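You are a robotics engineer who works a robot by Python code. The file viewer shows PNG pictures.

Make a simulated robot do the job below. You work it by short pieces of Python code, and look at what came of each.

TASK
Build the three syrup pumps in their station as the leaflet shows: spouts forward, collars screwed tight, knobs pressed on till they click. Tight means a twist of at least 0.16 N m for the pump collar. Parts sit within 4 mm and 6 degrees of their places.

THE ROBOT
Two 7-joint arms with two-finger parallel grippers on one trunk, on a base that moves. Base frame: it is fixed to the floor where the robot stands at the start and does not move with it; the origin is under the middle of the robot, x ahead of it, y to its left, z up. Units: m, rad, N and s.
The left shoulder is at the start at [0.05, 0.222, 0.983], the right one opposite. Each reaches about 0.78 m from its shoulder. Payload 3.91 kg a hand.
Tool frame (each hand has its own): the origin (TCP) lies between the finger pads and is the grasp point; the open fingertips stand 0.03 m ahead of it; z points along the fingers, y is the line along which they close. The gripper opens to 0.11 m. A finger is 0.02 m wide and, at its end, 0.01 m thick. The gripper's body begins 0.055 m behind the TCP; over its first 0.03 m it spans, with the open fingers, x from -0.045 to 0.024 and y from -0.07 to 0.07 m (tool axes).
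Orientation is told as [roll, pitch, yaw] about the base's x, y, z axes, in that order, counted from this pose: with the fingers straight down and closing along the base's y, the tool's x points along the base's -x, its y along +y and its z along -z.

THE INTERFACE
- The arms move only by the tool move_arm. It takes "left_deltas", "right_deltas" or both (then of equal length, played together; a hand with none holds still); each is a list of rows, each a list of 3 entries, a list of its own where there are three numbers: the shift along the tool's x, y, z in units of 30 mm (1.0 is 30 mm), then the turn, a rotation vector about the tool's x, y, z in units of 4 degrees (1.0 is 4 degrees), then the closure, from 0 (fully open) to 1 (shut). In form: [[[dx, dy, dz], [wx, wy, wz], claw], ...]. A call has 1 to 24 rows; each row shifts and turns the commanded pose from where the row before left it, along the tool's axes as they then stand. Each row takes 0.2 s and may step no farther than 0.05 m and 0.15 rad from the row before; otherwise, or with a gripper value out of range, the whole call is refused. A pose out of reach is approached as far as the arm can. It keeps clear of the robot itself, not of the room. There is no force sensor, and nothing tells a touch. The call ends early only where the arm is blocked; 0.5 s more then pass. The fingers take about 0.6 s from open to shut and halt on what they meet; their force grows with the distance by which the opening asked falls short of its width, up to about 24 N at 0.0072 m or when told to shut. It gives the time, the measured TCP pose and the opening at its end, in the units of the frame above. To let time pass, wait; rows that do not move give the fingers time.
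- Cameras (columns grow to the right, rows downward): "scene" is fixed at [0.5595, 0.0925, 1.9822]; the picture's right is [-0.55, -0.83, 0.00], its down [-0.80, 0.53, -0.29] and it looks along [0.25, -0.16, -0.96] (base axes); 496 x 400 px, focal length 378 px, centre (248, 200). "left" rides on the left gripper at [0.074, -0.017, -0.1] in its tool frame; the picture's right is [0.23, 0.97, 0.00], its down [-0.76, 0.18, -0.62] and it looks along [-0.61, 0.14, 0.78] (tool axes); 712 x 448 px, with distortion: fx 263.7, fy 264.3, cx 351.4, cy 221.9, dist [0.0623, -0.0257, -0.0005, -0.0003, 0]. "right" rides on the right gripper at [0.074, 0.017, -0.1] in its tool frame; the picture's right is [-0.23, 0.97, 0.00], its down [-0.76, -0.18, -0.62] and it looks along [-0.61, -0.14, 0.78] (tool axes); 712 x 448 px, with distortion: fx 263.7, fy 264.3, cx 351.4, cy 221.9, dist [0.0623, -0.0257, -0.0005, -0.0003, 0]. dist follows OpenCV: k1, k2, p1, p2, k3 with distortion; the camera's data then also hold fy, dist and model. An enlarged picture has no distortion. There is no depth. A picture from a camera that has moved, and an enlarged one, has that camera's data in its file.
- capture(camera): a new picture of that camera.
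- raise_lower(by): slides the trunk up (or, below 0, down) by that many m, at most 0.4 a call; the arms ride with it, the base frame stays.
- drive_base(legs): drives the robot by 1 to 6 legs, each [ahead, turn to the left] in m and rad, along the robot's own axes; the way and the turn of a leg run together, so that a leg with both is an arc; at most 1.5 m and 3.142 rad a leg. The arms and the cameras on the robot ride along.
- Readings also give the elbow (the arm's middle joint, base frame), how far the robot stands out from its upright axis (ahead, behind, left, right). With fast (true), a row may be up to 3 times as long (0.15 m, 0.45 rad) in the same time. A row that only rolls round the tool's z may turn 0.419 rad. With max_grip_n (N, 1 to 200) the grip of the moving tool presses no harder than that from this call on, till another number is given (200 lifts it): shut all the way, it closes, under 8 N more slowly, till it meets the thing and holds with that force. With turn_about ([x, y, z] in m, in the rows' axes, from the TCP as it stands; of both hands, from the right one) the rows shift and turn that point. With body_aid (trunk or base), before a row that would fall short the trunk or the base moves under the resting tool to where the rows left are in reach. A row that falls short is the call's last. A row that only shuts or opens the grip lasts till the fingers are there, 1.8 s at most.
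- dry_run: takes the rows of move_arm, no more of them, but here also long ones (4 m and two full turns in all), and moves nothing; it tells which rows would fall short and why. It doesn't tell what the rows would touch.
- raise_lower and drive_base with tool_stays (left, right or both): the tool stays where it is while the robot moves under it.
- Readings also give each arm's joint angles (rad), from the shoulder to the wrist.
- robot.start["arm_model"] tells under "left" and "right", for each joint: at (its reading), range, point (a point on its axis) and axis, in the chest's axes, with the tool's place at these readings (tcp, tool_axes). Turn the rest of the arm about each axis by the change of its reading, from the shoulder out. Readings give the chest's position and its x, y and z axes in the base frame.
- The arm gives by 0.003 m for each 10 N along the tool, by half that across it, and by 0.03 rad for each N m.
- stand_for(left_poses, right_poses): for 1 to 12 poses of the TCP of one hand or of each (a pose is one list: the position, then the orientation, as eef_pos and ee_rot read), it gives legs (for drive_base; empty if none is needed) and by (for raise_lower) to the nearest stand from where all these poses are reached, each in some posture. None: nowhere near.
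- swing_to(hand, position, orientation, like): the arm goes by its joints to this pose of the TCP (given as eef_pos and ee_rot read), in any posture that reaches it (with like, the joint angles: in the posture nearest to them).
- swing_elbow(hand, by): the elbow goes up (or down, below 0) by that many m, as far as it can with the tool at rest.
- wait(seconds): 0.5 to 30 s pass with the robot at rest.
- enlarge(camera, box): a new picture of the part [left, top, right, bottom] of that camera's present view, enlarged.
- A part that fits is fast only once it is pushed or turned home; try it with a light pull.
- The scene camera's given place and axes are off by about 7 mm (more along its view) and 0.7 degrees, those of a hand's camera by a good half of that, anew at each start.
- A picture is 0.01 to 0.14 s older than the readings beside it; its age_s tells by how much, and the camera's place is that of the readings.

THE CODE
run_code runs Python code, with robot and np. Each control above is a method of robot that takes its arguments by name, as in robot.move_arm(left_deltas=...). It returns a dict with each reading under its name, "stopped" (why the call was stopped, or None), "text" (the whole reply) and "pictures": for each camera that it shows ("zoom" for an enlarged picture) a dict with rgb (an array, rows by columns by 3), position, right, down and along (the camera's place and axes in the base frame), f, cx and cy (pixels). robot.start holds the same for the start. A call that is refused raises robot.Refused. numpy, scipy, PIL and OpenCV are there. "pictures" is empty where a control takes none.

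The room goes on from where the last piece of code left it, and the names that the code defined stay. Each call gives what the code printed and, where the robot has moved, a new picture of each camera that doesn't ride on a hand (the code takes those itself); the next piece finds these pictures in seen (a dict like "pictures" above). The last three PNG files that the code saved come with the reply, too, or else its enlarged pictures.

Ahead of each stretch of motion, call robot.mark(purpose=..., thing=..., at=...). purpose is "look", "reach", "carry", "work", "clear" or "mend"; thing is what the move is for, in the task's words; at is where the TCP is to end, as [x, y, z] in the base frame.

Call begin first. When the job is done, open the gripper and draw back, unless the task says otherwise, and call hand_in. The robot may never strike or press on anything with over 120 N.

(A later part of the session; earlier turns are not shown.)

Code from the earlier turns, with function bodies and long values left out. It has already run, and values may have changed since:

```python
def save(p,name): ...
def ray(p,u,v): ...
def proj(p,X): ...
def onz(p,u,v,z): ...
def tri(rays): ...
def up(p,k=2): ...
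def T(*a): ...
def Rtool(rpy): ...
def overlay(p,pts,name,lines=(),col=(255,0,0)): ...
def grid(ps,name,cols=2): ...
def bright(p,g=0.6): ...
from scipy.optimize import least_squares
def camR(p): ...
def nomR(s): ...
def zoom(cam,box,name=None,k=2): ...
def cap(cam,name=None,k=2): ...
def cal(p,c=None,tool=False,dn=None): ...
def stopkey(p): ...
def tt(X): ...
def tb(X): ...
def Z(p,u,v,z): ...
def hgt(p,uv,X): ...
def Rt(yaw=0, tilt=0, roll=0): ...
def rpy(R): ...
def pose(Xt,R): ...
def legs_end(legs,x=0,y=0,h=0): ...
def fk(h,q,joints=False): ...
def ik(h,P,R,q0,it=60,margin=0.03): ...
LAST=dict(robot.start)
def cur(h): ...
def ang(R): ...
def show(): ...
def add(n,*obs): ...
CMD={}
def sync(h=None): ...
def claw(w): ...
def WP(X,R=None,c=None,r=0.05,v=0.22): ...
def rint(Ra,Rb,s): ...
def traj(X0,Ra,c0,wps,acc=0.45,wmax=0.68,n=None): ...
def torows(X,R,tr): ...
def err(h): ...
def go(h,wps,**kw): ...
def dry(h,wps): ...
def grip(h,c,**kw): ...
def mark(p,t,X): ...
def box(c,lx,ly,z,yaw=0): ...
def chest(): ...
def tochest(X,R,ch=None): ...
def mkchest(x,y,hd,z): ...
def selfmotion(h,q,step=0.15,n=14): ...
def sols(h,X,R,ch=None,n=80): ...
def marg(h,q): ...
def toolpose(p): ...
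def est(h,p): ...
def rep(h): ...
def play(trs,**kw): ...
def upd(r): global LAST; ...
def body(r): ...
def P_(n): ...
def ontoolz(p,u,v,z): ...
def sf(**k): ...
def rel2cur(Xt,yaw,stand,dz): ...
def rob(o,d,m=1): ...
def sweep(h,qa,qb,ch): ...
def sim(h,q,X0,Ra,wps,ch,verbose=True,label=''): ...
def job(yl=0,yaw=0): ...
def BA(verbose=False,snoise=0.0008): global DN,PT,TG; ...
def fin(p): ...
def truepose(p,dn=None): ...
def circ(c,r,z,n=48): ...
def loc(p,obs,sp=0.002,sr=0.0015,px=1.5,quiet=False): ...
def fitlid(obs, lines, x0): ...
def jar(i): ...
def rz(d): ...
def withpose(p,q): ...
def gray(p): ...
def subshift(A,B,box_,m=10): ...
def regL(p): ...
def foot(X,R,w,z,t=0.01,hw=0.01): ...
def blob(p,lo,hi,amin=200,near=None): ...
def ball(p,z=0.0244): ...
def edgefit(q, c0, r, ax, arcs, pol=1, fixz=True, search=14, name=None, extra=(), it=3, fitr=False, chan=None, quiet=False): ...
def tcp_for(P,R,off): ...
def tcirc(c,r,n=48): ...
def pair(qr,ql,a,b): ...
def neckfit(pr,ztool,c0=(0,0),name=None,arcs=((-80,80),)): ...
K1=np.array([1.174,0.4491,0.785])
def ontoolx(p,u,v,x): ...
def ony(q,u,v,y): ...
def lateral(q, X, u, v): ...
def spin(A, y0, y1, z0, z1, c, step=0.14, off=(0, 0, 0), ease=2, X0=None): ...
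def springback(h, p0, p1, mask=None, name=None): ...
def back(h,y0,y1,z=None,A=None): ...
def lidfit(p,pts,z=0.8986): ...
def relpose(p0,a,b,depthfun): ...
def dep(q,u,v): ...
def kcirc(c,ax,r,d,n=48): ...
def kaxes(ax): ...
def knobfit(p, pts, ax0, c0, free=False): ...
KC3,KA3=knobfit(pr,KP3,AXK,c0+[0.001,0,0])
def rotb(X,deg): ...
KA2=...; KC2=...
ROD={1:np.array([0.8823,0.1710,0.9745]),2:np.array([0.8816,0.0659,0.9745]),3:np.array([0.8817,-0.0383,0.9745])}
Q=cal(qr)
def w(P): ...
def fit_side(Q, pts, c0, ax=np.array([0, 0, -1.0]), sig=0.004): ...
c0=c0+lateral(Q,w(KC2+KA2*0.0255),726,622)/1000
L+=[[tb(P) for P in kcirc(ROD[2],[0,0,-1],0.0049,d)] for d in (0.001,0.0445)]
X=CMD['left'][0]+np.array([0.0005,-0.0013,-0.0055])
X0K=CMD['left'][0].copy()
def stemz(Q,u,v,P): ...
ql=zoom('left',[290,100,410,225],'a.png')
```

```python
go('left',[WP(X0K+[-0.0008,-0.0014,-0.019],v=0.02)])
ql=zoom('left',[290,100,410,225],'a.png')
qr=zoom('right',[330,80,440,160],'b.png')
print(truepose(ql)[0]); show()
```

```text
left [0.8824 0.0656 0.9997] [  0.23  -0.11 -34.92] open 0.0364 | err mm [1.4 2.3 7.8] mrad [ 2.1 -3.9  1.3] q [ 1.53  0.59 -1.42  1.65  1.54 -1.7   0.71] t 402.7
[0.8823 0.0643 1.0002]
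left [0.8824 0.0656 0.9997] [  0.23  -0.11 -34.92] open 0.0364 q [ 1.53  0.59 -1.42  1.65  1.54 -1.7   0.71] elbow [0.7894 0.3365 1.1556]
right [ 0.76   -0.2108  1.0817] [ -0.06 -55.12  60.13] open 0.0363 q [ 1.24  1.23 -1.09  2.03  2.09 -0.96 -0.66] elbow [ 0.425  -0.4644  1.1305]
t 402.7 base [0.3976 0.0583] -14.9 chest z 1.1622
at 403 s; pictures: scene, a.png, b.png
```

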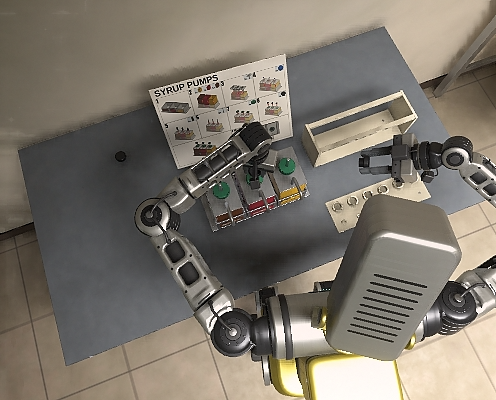

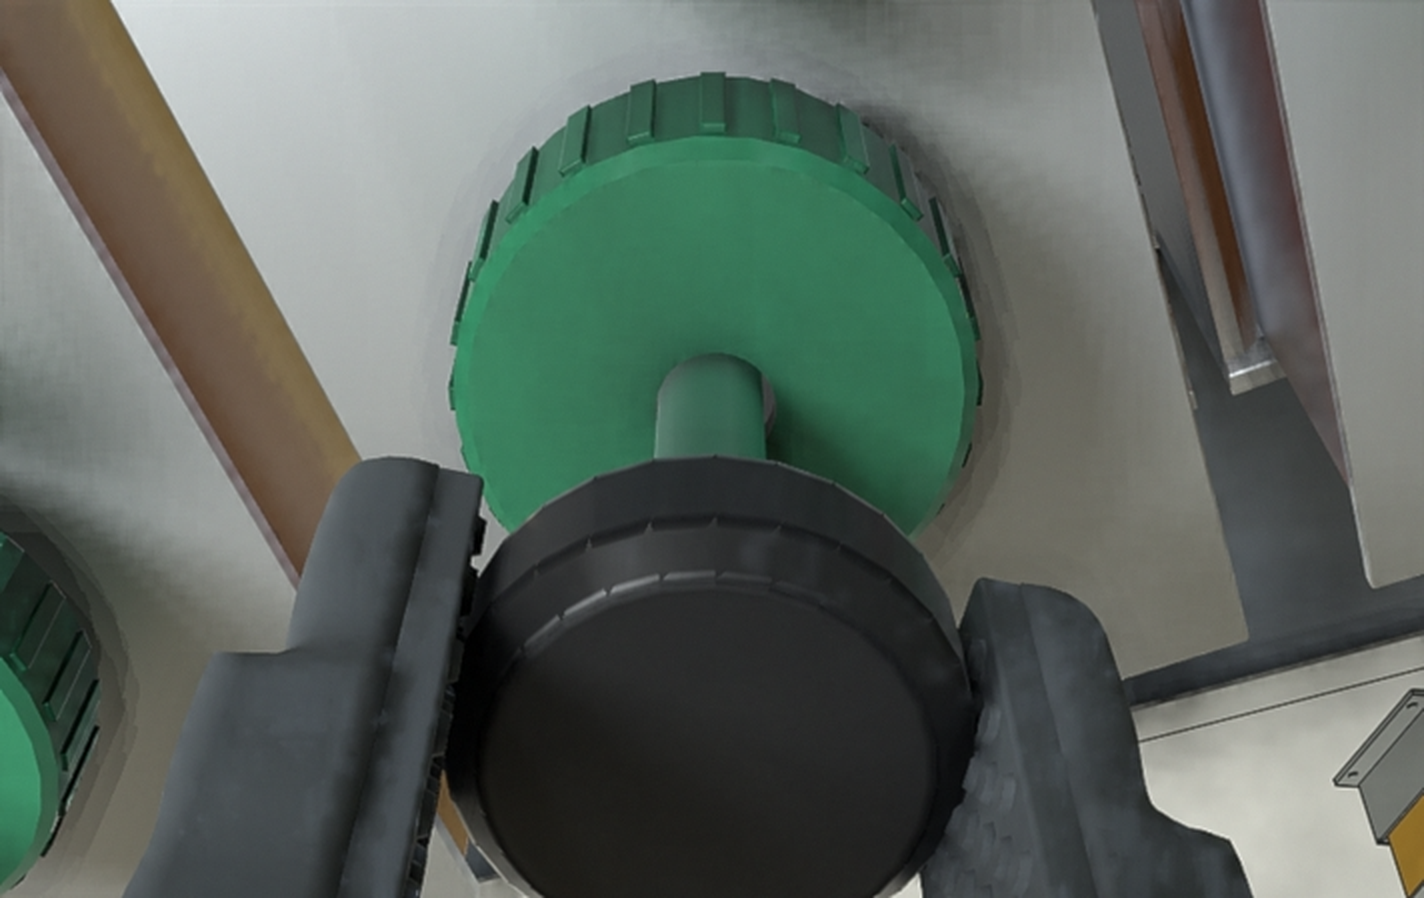

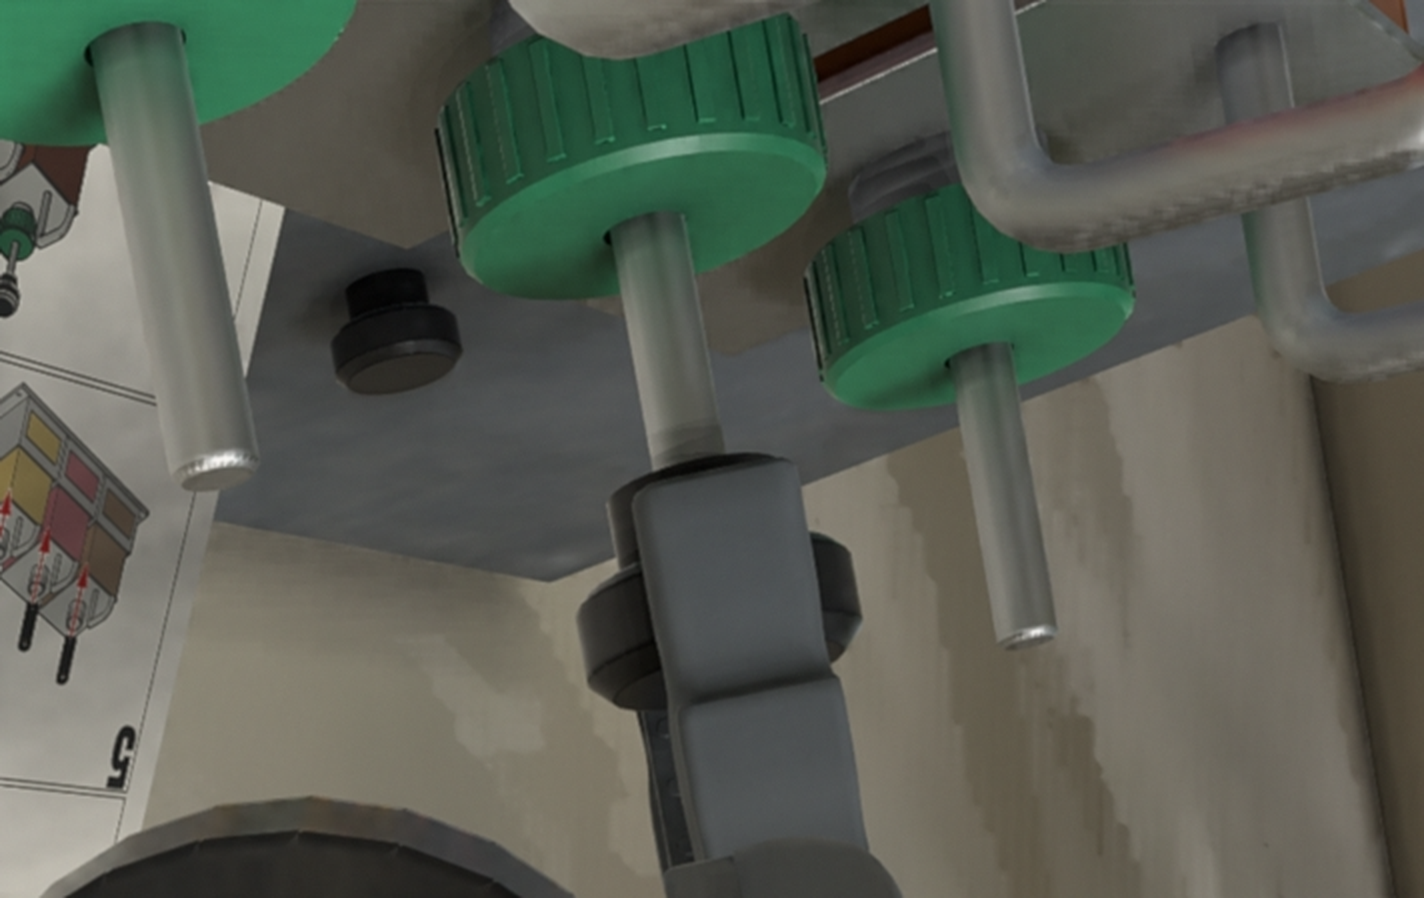

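```python
go('left',[WP(X0K+[-0.0008,-0.0010,-0.023],v=0.02)])
ql=zoom('left',[290,100,410,225],'a.png')
qr=zoom('right',[330,80,440,160],'b.png')
print(truepose(ql)[0]); show()
```

```text
left [0.8827 0.0651 0.9996] [  0.23  -0.11 -34.92] open 0.0364 | err mm [ 1.7  1.4 11.7] mrad [ 2.1 -3.9  1.3] q [ 1.53  0.59 -1.42  1.65  1.54 -1.7   0.71] t 403.3
[0.8838 0.0644 1.0002]
left [0.8827 0.0651 0.9996] [  0.23  -0.11 -34.92] open 0.0364 q [ 1.53  0.59 -1.42  1.65  1.54 -1.7   0.71] elbow [0.7908 0.3358 1.153 ]
right [ 0.7595 -0.2107  1.0817] [ -0.23 -55.06  60.13] open 0.0363 q [ 1.24  1.23 -1.09  2.03  2.09 -0.96 -0.66] elbow [ 0.425  -0.4644  1.1305]
t 403.3 base [0.3975 0.0583] -14.9 chest z 1.1616
at 403 s; pictures: scene, a.png, b.png
```

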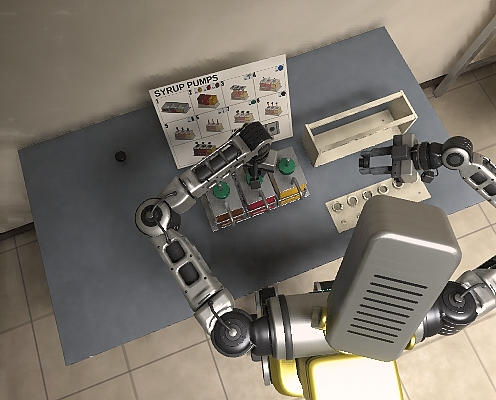

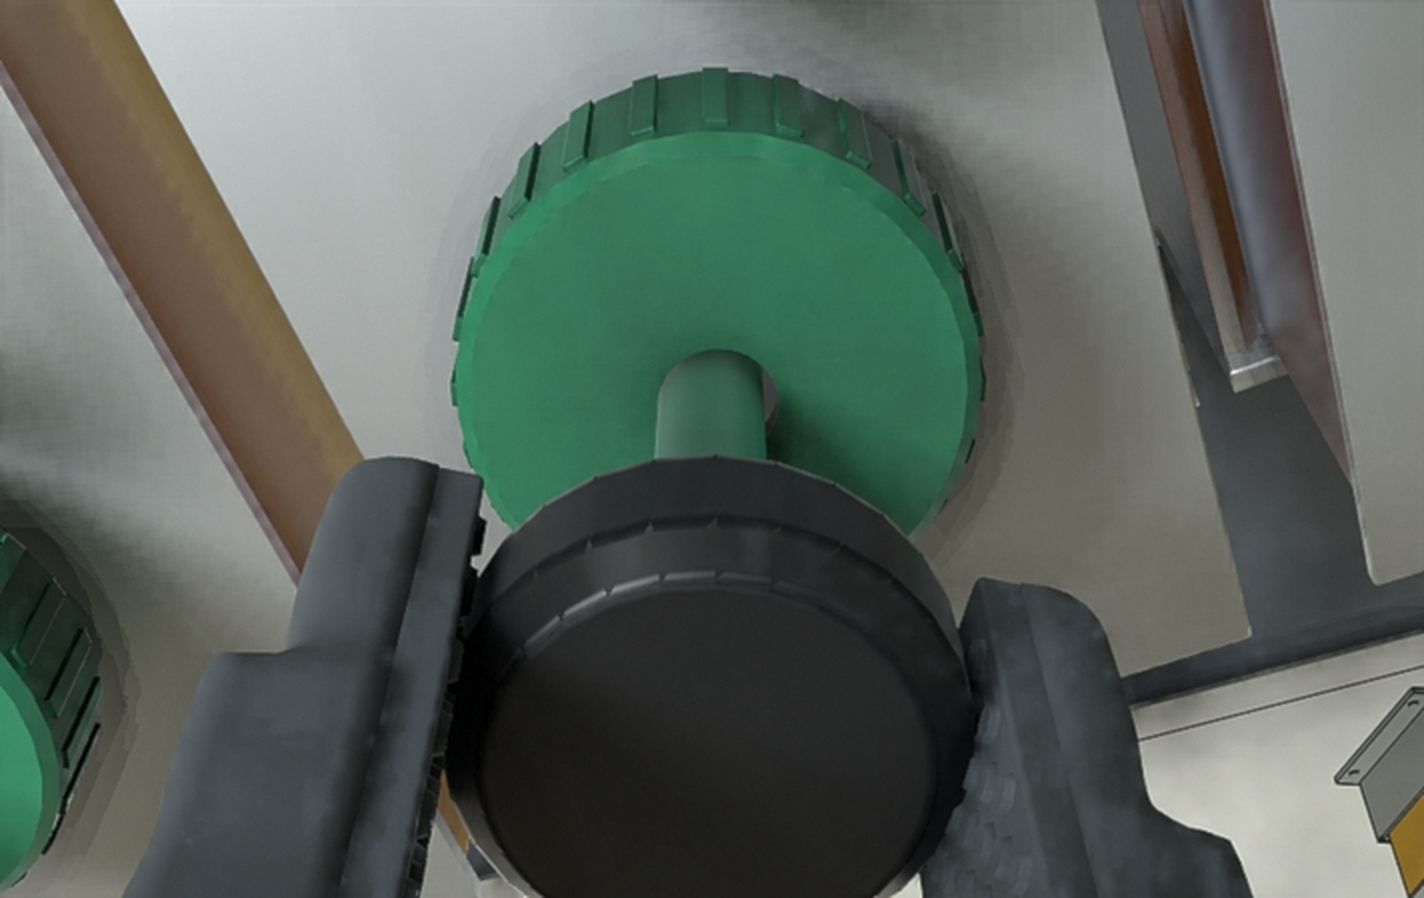

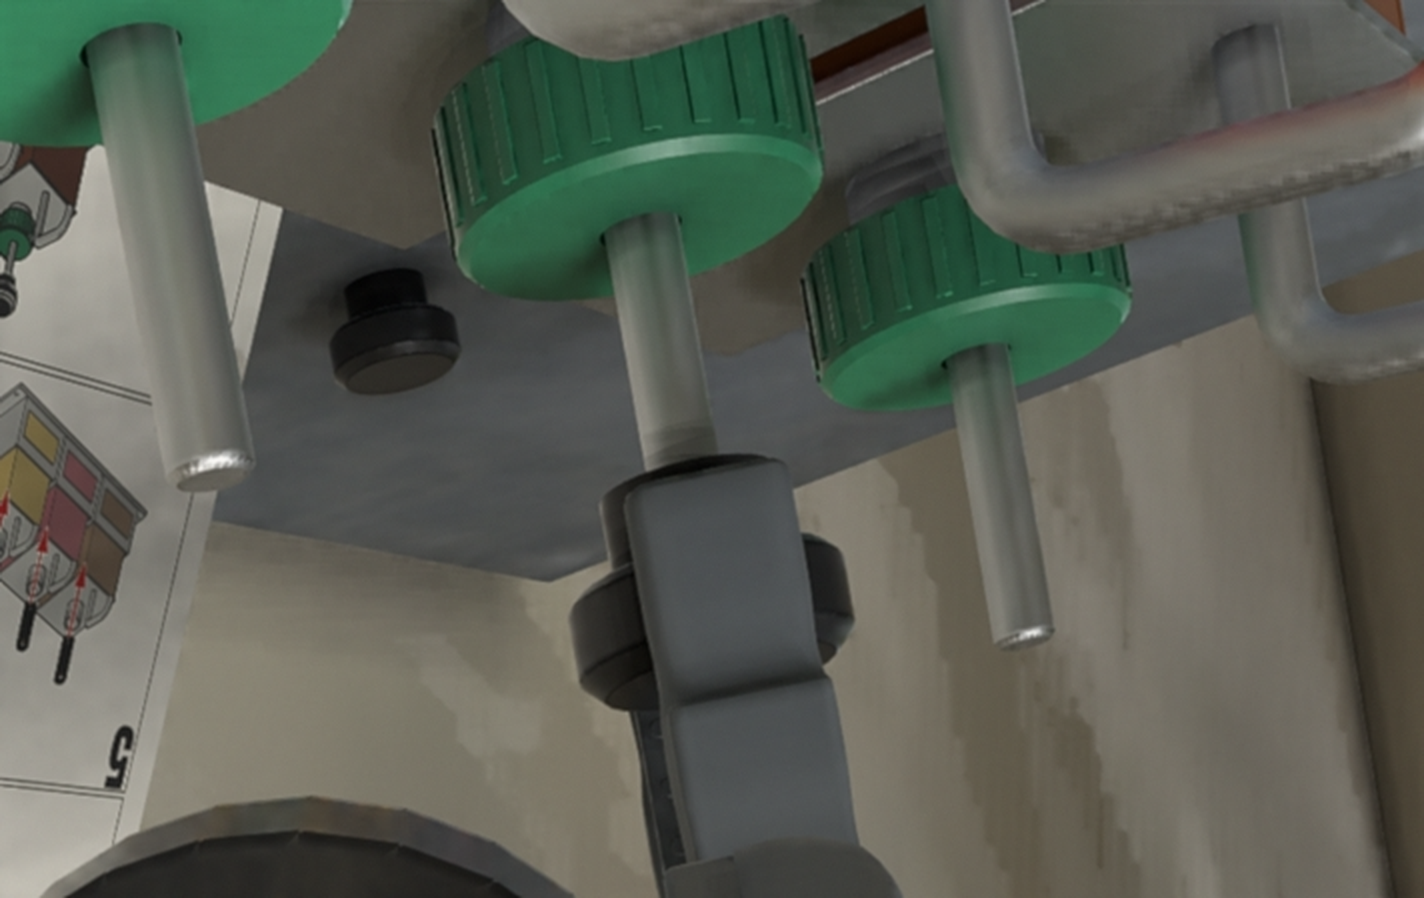

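```python
qr0,ql0=qr,ql
go('left',[WP(X0K+[-0.0004,-0.0006,-0.0092],v=0.025)])
ql=zoom('left',[290,100,410,225],'a.png')
qr=zoom('right',[330,80,440,160],'b.png')
qr2=zoom('right',[290,20,460,150],'c.png')
print(truepose(ql)[0]); show()
```

```text
left [0.882  0.0638 1.0042] [  0.     0.17 -34.81] open 0.0364 | err mm [ 0.7 -0.3  2.5] mrad [1.7 2.5 3.3] q [ 1.54  0.58 -1.42  1.65  1.55 -1.71  0.71] t 404.3
[0.8836 0.0636 1.0061]
left [0.882  0.0638 1.0042] [  0.     0.17 -34.81] open 0.0364 q [ 1.54  0.58 -1.42  1.65  1.55 -1.71  0.71] elbow [0.7922 0.3364 1.155 ]
right [ 0.7605 -0.211   1.0816] [ -0.17 -54.95  60.19] open 0.0363 q [ 1.25  1.23 -1.09  2.03  2.09 -0.96 -0.66] elbow [ 0.425  -0.4644  1.1305]
t 404.3 base [0.3975 0.0583] -14.9 chest z 1.1606
at 404 s; pictures: scene, a.png, b.png, c.png
```

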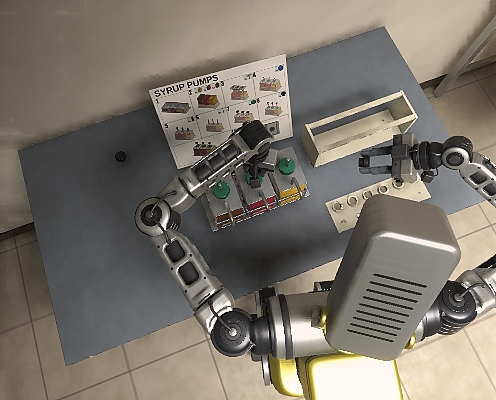

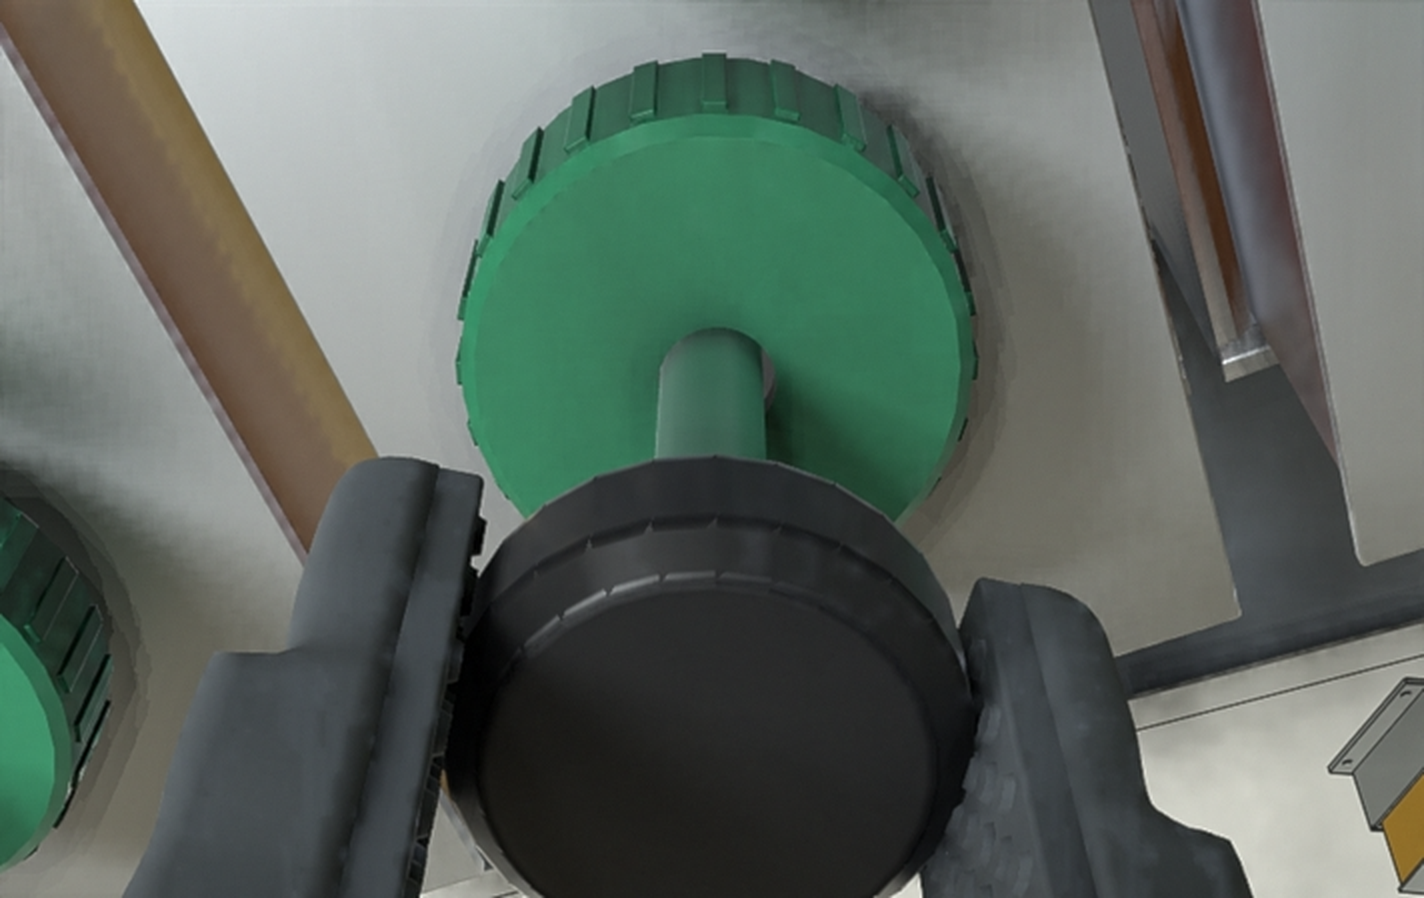

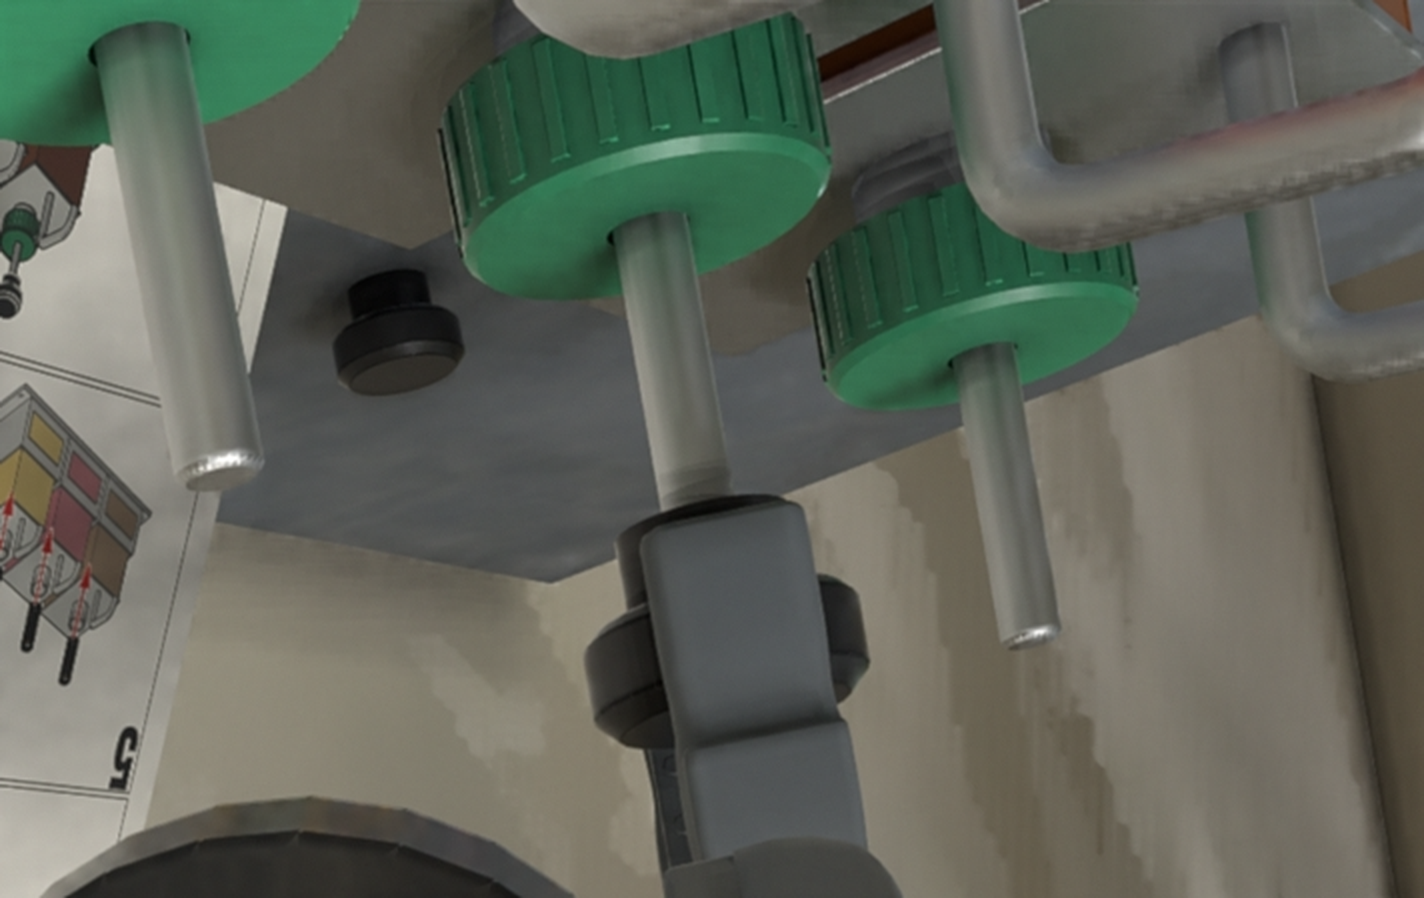

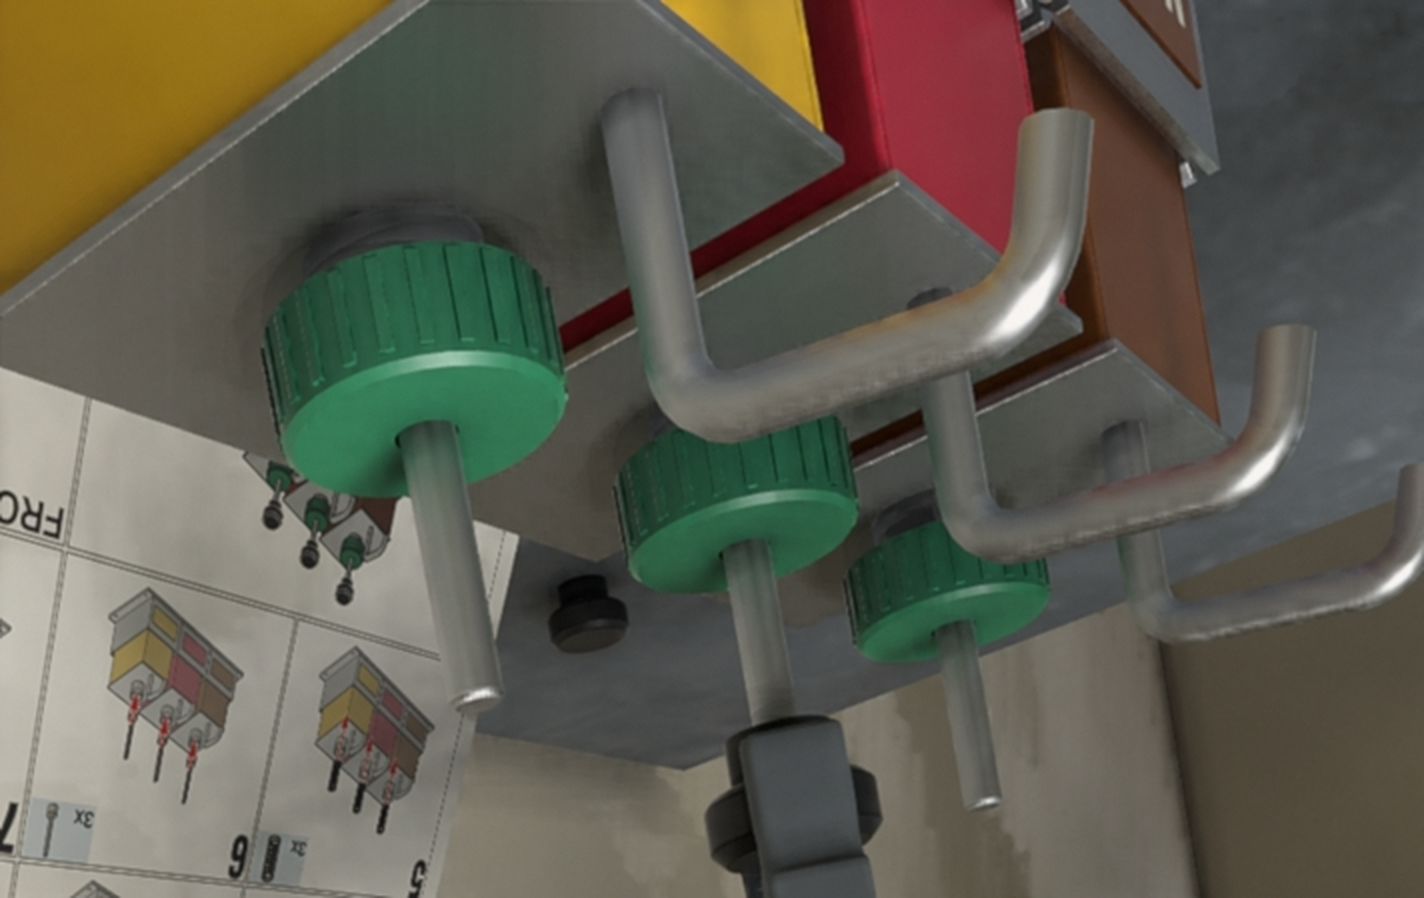

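```python
go('left',[WP(X0K+[0,0,0.0025],v=0.03)])
ql=zoom('left',[290,100,410,225],'a.png')
qr=zoom('right',[330,80,440,160],'b.png')
print(truepose(ql)[0]); show()
```

```text
left [0.8828 0.0663 1.0179] [ -0.06   0.17 -34.81] open 0.0364 | err mm [1.1 1.6 4.5] mrad [0.9 3.  3.3] q [ 1.56  0.58 -1.4   1.64  1.57 -1.74  0.71] t 405.2
[0.8827 0.0659 1.0185]
left [0.8828 0.0663 1.0179] [ -0.06   0.17 -34.81] open 0.0364 q [ 1.56  0.58 -1.4   1.64  1.57 -1.74  0.71] elbow [0.7933 0.3335 1.1643]
right [ 0.7605 -0.2109  1.0814] [ -0.06 -54.95  60.19] open 0.0363 q [ 1.24  1.23 -1.09  2.03  2.09 -0.96 -0.66] elbow [ 0.425  -0.4644  1.1305]
t 405.2 base [0.3976 0.0583] -14.9 chest z 1.1607
at 405 s; pictures: scene, a.png, b.png
```

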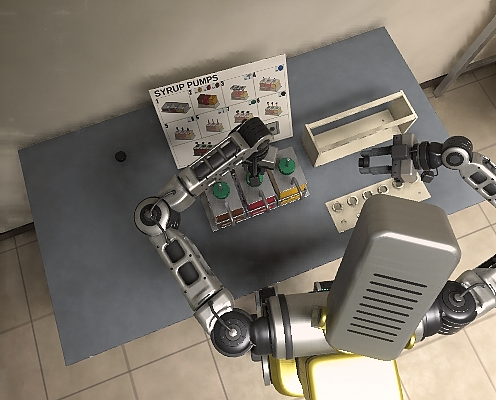

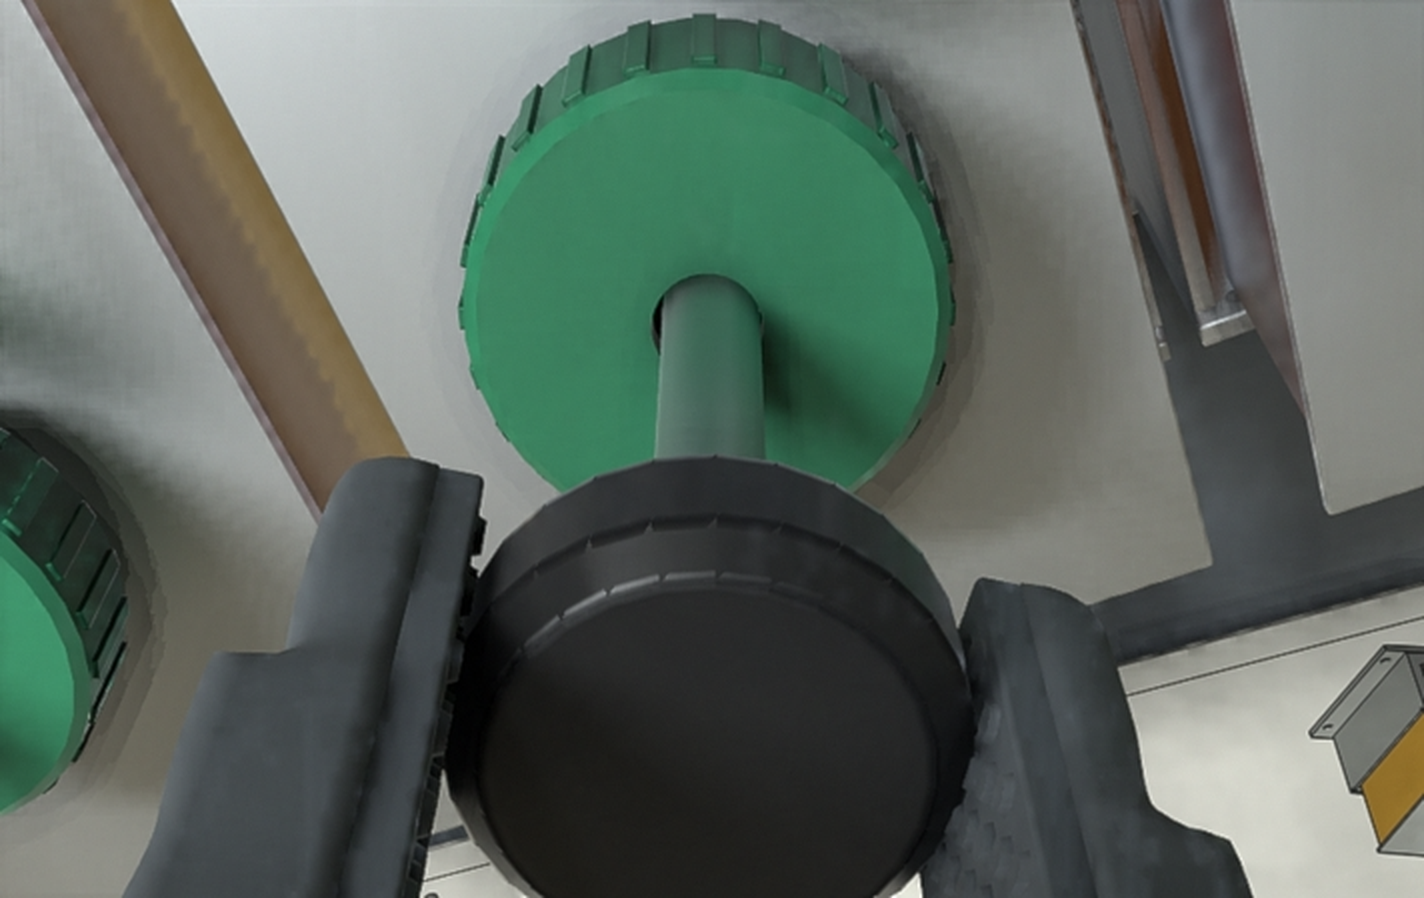

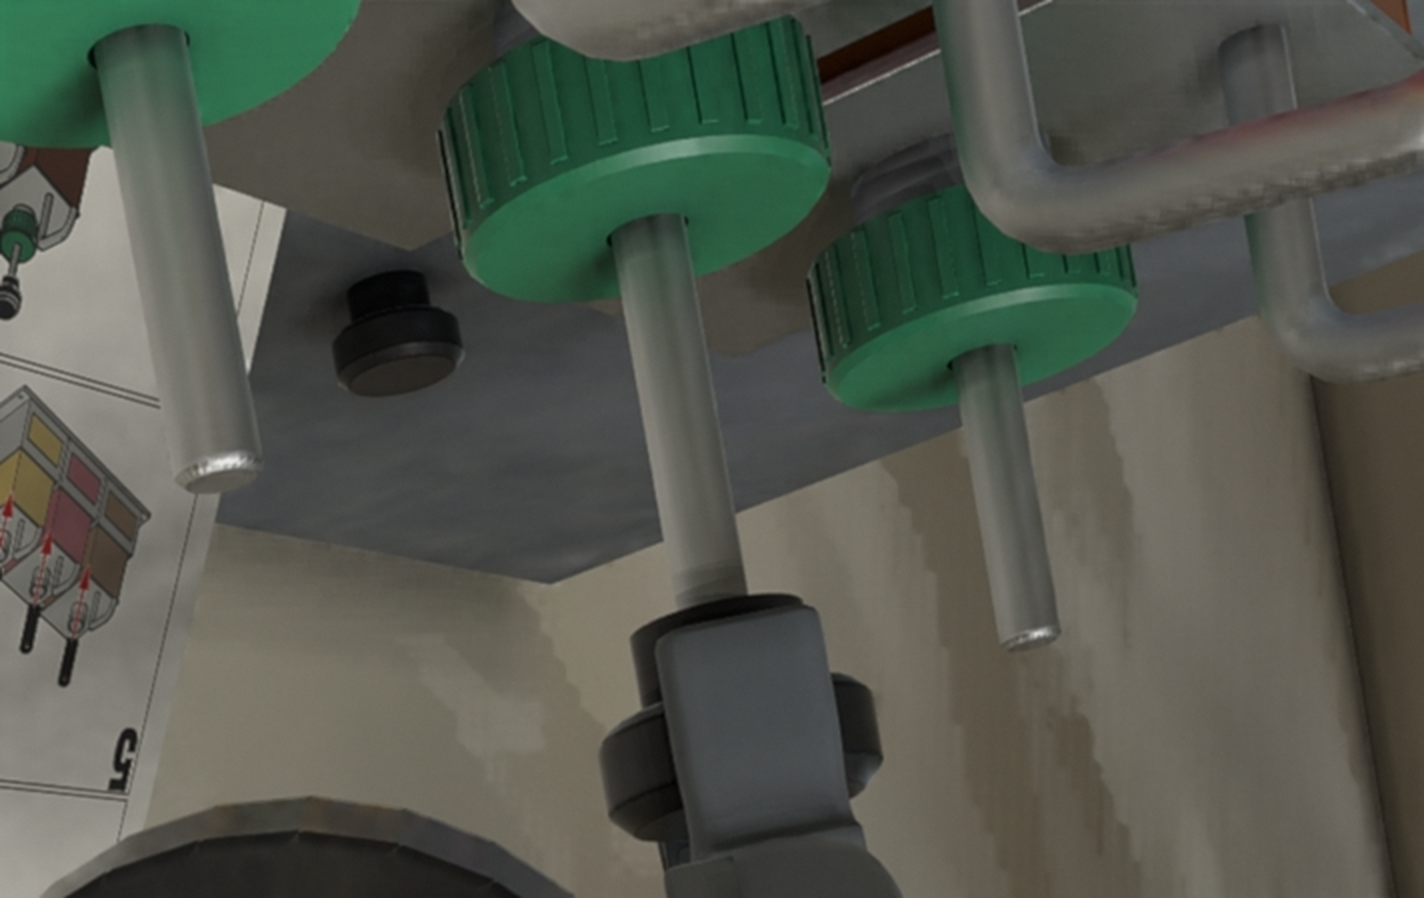

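```python
go('left',[WP(X0K+[-0.0006,-0.0010,-0.0165],v=0.035)])
qr=zoom('right',[330,80,440,160],'b.png')
```

```text
left [0.8821 0.0655 0.9996] [  0.     0.17 -34.81] open 0.0364 | err mm [0.9 1.8 5.2] mrad [1.7 2.5 3.3] q [ 1.52  0.59 -1.41  1.65  1.54 -1.7   0.7 ] t 406.1
at 406 s; pictures: scene, b.png
```

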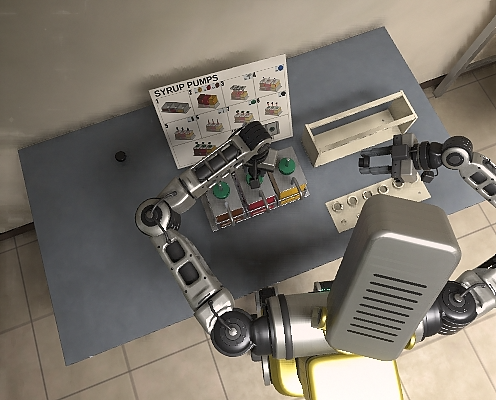

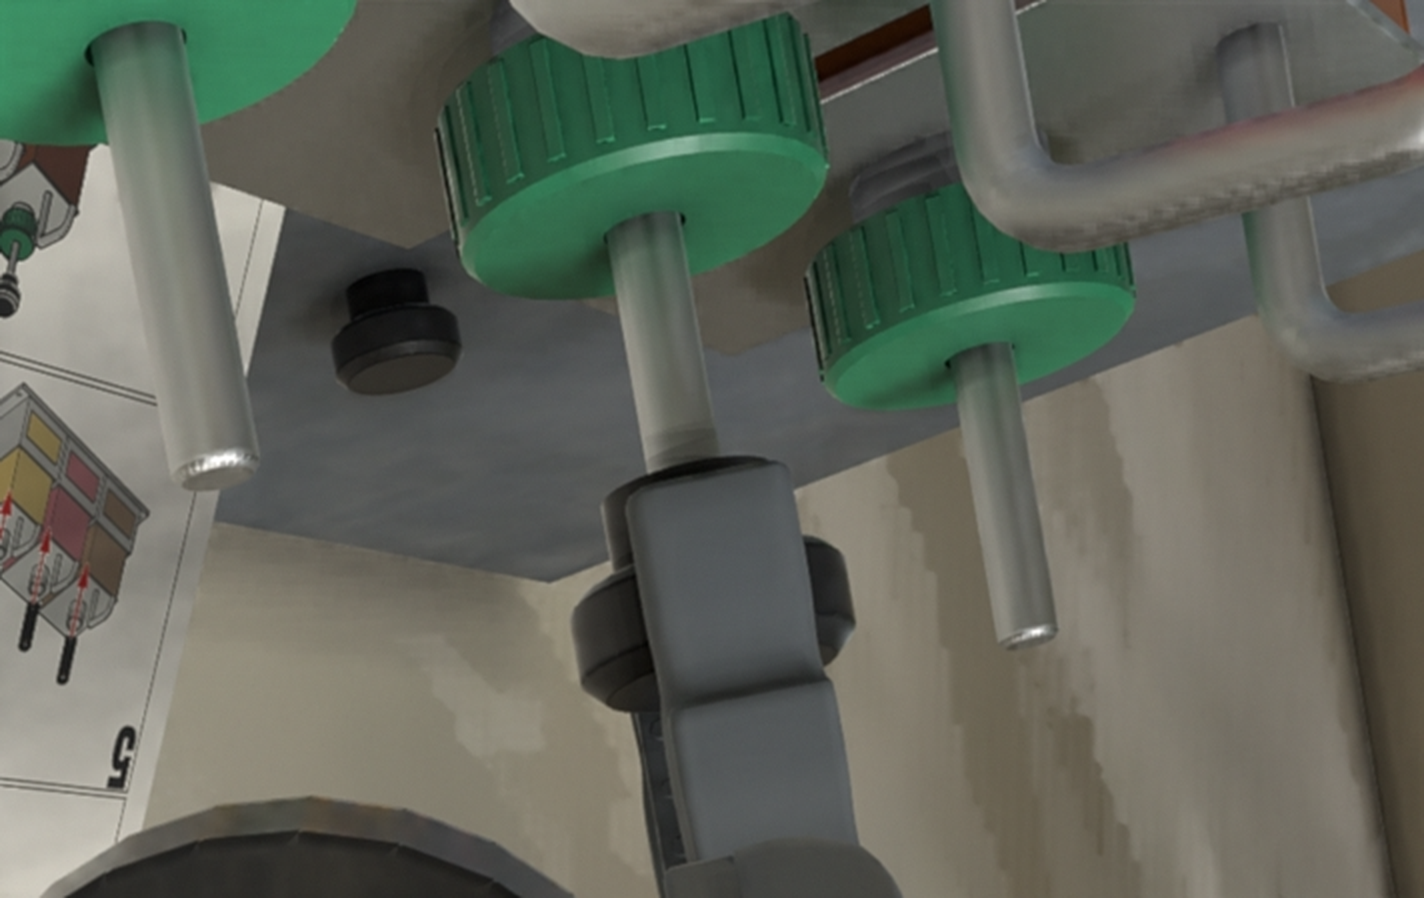

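```python
qL=np.array(LAST['left_joint angles']); qR=np.array(LAST['right_joint angles'])
XL=CMD['left'][0]
SL=np.array([0.80,0.33,1.08]); RSL=Rt(-70,50)
wl=[WP(XL+[0,0,0.05],None,r=0.025),WP([0.86,0.17,1.07],Rt(-50,18),r=0.06),WP(SL,RSL)]
qL2=sim('left',qL,*CMD['left'],wl,None,label='L')
for yaw in (80,120,150,170):
    R=Rt(yaw,-15); X=tcp_for(ROD[3]+[0,0,0.0255+0.006],R,KC3)
    wr=[WP([0.84,-0.10,1.07],Rt((60+2*yaw)/3,5),r=0.06),WP(X+[0,0,0.025],R,r=0.02),WP(X,R,v=0.06)]
    print(yaw, tt(R@KA3)); sim('right',qR,*CMD['right'],wr,None,label='R')
for tilt in (30,35,40,45):
  for yaw in (15,):
    R=Rt(yaw,tilt); X=tcp_for([K1[0],K1[1],0.7775],R,[0,0,0.021])
    w=[WP([0.98,0.42,0.98],Rt((yaw-70)/2+10,tilt),r=0.08),WP(X-tt(R[:,2])*0.05+[0,0,0.02],R,r=0.03),WP(X,R)]
    print('tilt',tilt,yaw); sim('left',qL2,SL,RSL,w,None,label='K1')
```

```text
L [0.881 0.064 1.044] [ 1.6   0.57 -1.37  1.62  1.61 -1.78  0.71] ok margin 0.22 j6 dq 0.04
L [0.86 0.17 1.07] [ 1.55  1.11 -1.22  2.06  1.61 -1.57  0.35] ok margin 0.24 j6 dq 0.17
L [0.8  0.33 1.08] [ 1.45  1.99 -1.35  2.1   2.37 -1.09 -0.99] ok margin 0.31 j4 dq 0.33
80 [ 0.0008  0.0047 -1.    ]
R [ 0.84 -0.1   1.07] [ 1.7   0.34 -1.43  1.47  1.71 -1.69 -0.39] ok margin 0.32 j6 dq 0.13
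R [ 0.883 -0.033  1.041] [ 1.74 -0.15 -1.61  0.94  1.6  -1.83 -0.59] ok margin 0.17 j6 dq 0.17
R [ 0.883 -0.033  1.016] [ 1.69 -0.15 -1.64  0.96  1.58 -1.8  -0.57] ok margin 0.19 j6 dq 0.02
120 [-0.0024  0.0042 -1.    ]
R [ 0.84 -0.1   1.07] [ 1.69  0.32 -1.41  1.43  1.72 -1.73 -0.87] ok margin 0.28 j6 dq 0.11
R [ 0.879 -0.033  1.041] [ 1.74 -0.03 -1.58  1.21  1.49 -1.73 -1.13] ok margin 0.27 j6 dq 0.09
R [ 0.879 -0.033  1.016] [ 1.69 -0.02 -1.61  1.23  1.47 -1.69 -1.12] ok margin 0.29 j6 dq 0.02
150 [-0.0042  0.0024 -1.    ]
R [ 0.84 -0.1   1.07] [ 1.68  0.3  -1.4   1.4   1.72 -1.76 -1.23] ok margin 0.25 j6 dq 0.10
R [ 0.877 -0.035  1.041] [ 1.71  0.07 -1.54  1.37  1.43 -1.64 -1.59] ok margin 0.25 j6 dq 0.07
R [ 0.877 -0.035  1.016] [ 1.67  0.08 -1.57  1.39  1.4  -1.6  -1.57] ok margin 0.38 j6 dq 0.02
170 [-0.0047  0.0008 -1.    ]
R [ 0.84 -0.1   1.07] [ 1.67  0.29 -1.39  1.38  1.72 -1.79 -1.46] ok margin 0.22 j6 dq 0.10
R [ 0.876 -0.037  1.041] [ 1.67  0.14 -1.49  1.44  1.42 -1.58 -1.93] ok margin 0.23 j6 dq 0.08
R [ 0.876 -0.037  1.016] [ 1.63  0.14 -1.52  1.46  1.38 -1.54 -1.91] ok margin 0.44 j6 dq 0.02
tilt 30 15
K1 [0.98 0.42 0.98] [ 1.19  1.51 -1.23  1.63  1.51 -1.02  0.08] ok margin 0.43 j4 dq 0.17
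K1 [1.14  0.44  0.859] [ 1.24  0.68 -1.26  0.34  1.29 -0.85  0.21] ok margin 0.30 j4 dq 0.29
K1 [1.164 0.446 0.796] [ 1.14  0.56 -1.79  0.07  2.07 -0.69 -0.02] FAIL margin 0.04 j4 dq 0.47
tilt 35 15
K1 [0.98 0.42 0.98] [ 1.18  1.56 -1.26  1.67  1.51 -0.88  0.09] ok margin 0.43 j4 dq 0.18
K1 [1.135 0.439 0.856] [ 1.17  0.83 -1.31  0.64  1.18 -0.76  0.45] ok margin 0.61 j4 dq 0.24
K1 [1.162 0.446 0.795] [ 1.11  0.53 -1.69  0.04  1.99 -0.6  -0.04] FAIL margin 0.00 j4 dq 0.49
tilt 40 15
K1 [0.98 0.42 0.98] [ 1.16  1.6  -1.29  1.72  1.5  -0.75  0.1 ] ok margin 0.43 j4 dq 0.19
K1 [1.13  0.437 0.852] [ 1.13  0.9  -1.35  0.8   1.05 -0.68  0.65] ok margin 0.76 j4 dq 0.21
K1 [1.161 0.446 0.794] [ 1.14  0.68 -1.81  0.38  1.76 -0.42  0.31] FAIL margin 0.31 j4 dq 0.48
tilt 45 15
K1 [0.98 0.42 0.98] [ 1.15  1.64 -1.33  1.75  1.48 -0.61  0.12] ok margin 0.43 j4 dq 0.22
K1 [1.126 0.436 0.848] [ 1.09  0.95 -1.37  0.91  0.87 -0.6   0.86] ok margin 0.79 j4 dq 0.20
K1 [1.16  0.445 0.792] [ 1.1   0.63 -1.7   0.27  1.65 -0.34  0.31] FAIL margin 0.10 j4 dq 0.51
at 406 s; pictures: none, as the robot has not moved
```

```python
mark('clear','knob 2',SL)
play({'left':[dict(X=CMD['left'][0]+[0,0,0.003],R=CMD['left'][1],c=1.0)]}) if False else None
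X=CMD['left'][0]+[0,0,0.003]
play({'left':[dict(X=X,R=CMD['left'][1],c=claw(0.058))]*2})
wl=[WP(X+[0,0,0.05],None,r=0.025),WP([0.86,0.17,1.07],Rt(-50,18),r=0.06),WP(SL,RSL)]
go('left',wl)
q2done=zoom('right',[330,80,440,160],'c.png')
R3=Rt(160,-15); XK3=tcp_for(ROD[3]+[0,0,0.0255],R3,KC3)
mark('carry','knob 1',XK3)
X=XK3+[0,0,0.007-0.002]
wr=[WP([0.84,-0.10,1.07],Rt(120,3),r=0.06),WP(X+[0,0,0.025],R3,r=0.02),WP(X,R3,v=0.06)]
go('right',wr)
qr=zoom('right',[295,100,415,225],'a.png')
Pl=cap('left'); print(proj(cal(Pl),np.array([tb(ROD[i]) for i in (1,2,3)])))
```

```text
left [0.8815 0.065  1.0013] [  0.     0.06 -34.81] open 0.0584 | err mm [0.3 1.3 3.9] mrad [0.6 0.8 3.3] q [ 1.52  0.58 -1.41  1.65  1.54 -1.71  0.71] t 406.8
left [0.7982 0.3317 1.0855] [  0.29 -49.96 -70.1 ] open 0.0584 | err mm [-1.8  1.7  5.5] mrad [ 1.7 -2.8  2. ] q [ 1.53  1.99 -1.4   2.11  2.34 -1.11 -0.97] t 409.4
right [ 0.8761 -0.0344  1.012 ] [ -0.11  15.13 160.17] open 0.0363 | err mm [-0.1  2.  -3.2] mrad [ 1.1 -2.7  3.4] q [ 1.64  0.12 -1.55  1.44  1.37 -1.57 -1.74] t 413.3
[[725.6851 265.9144]
 [654.172  300.3941]
 [610.4979 321.8591]]
at 413 s; pictures: scene, c.png, a.png
```

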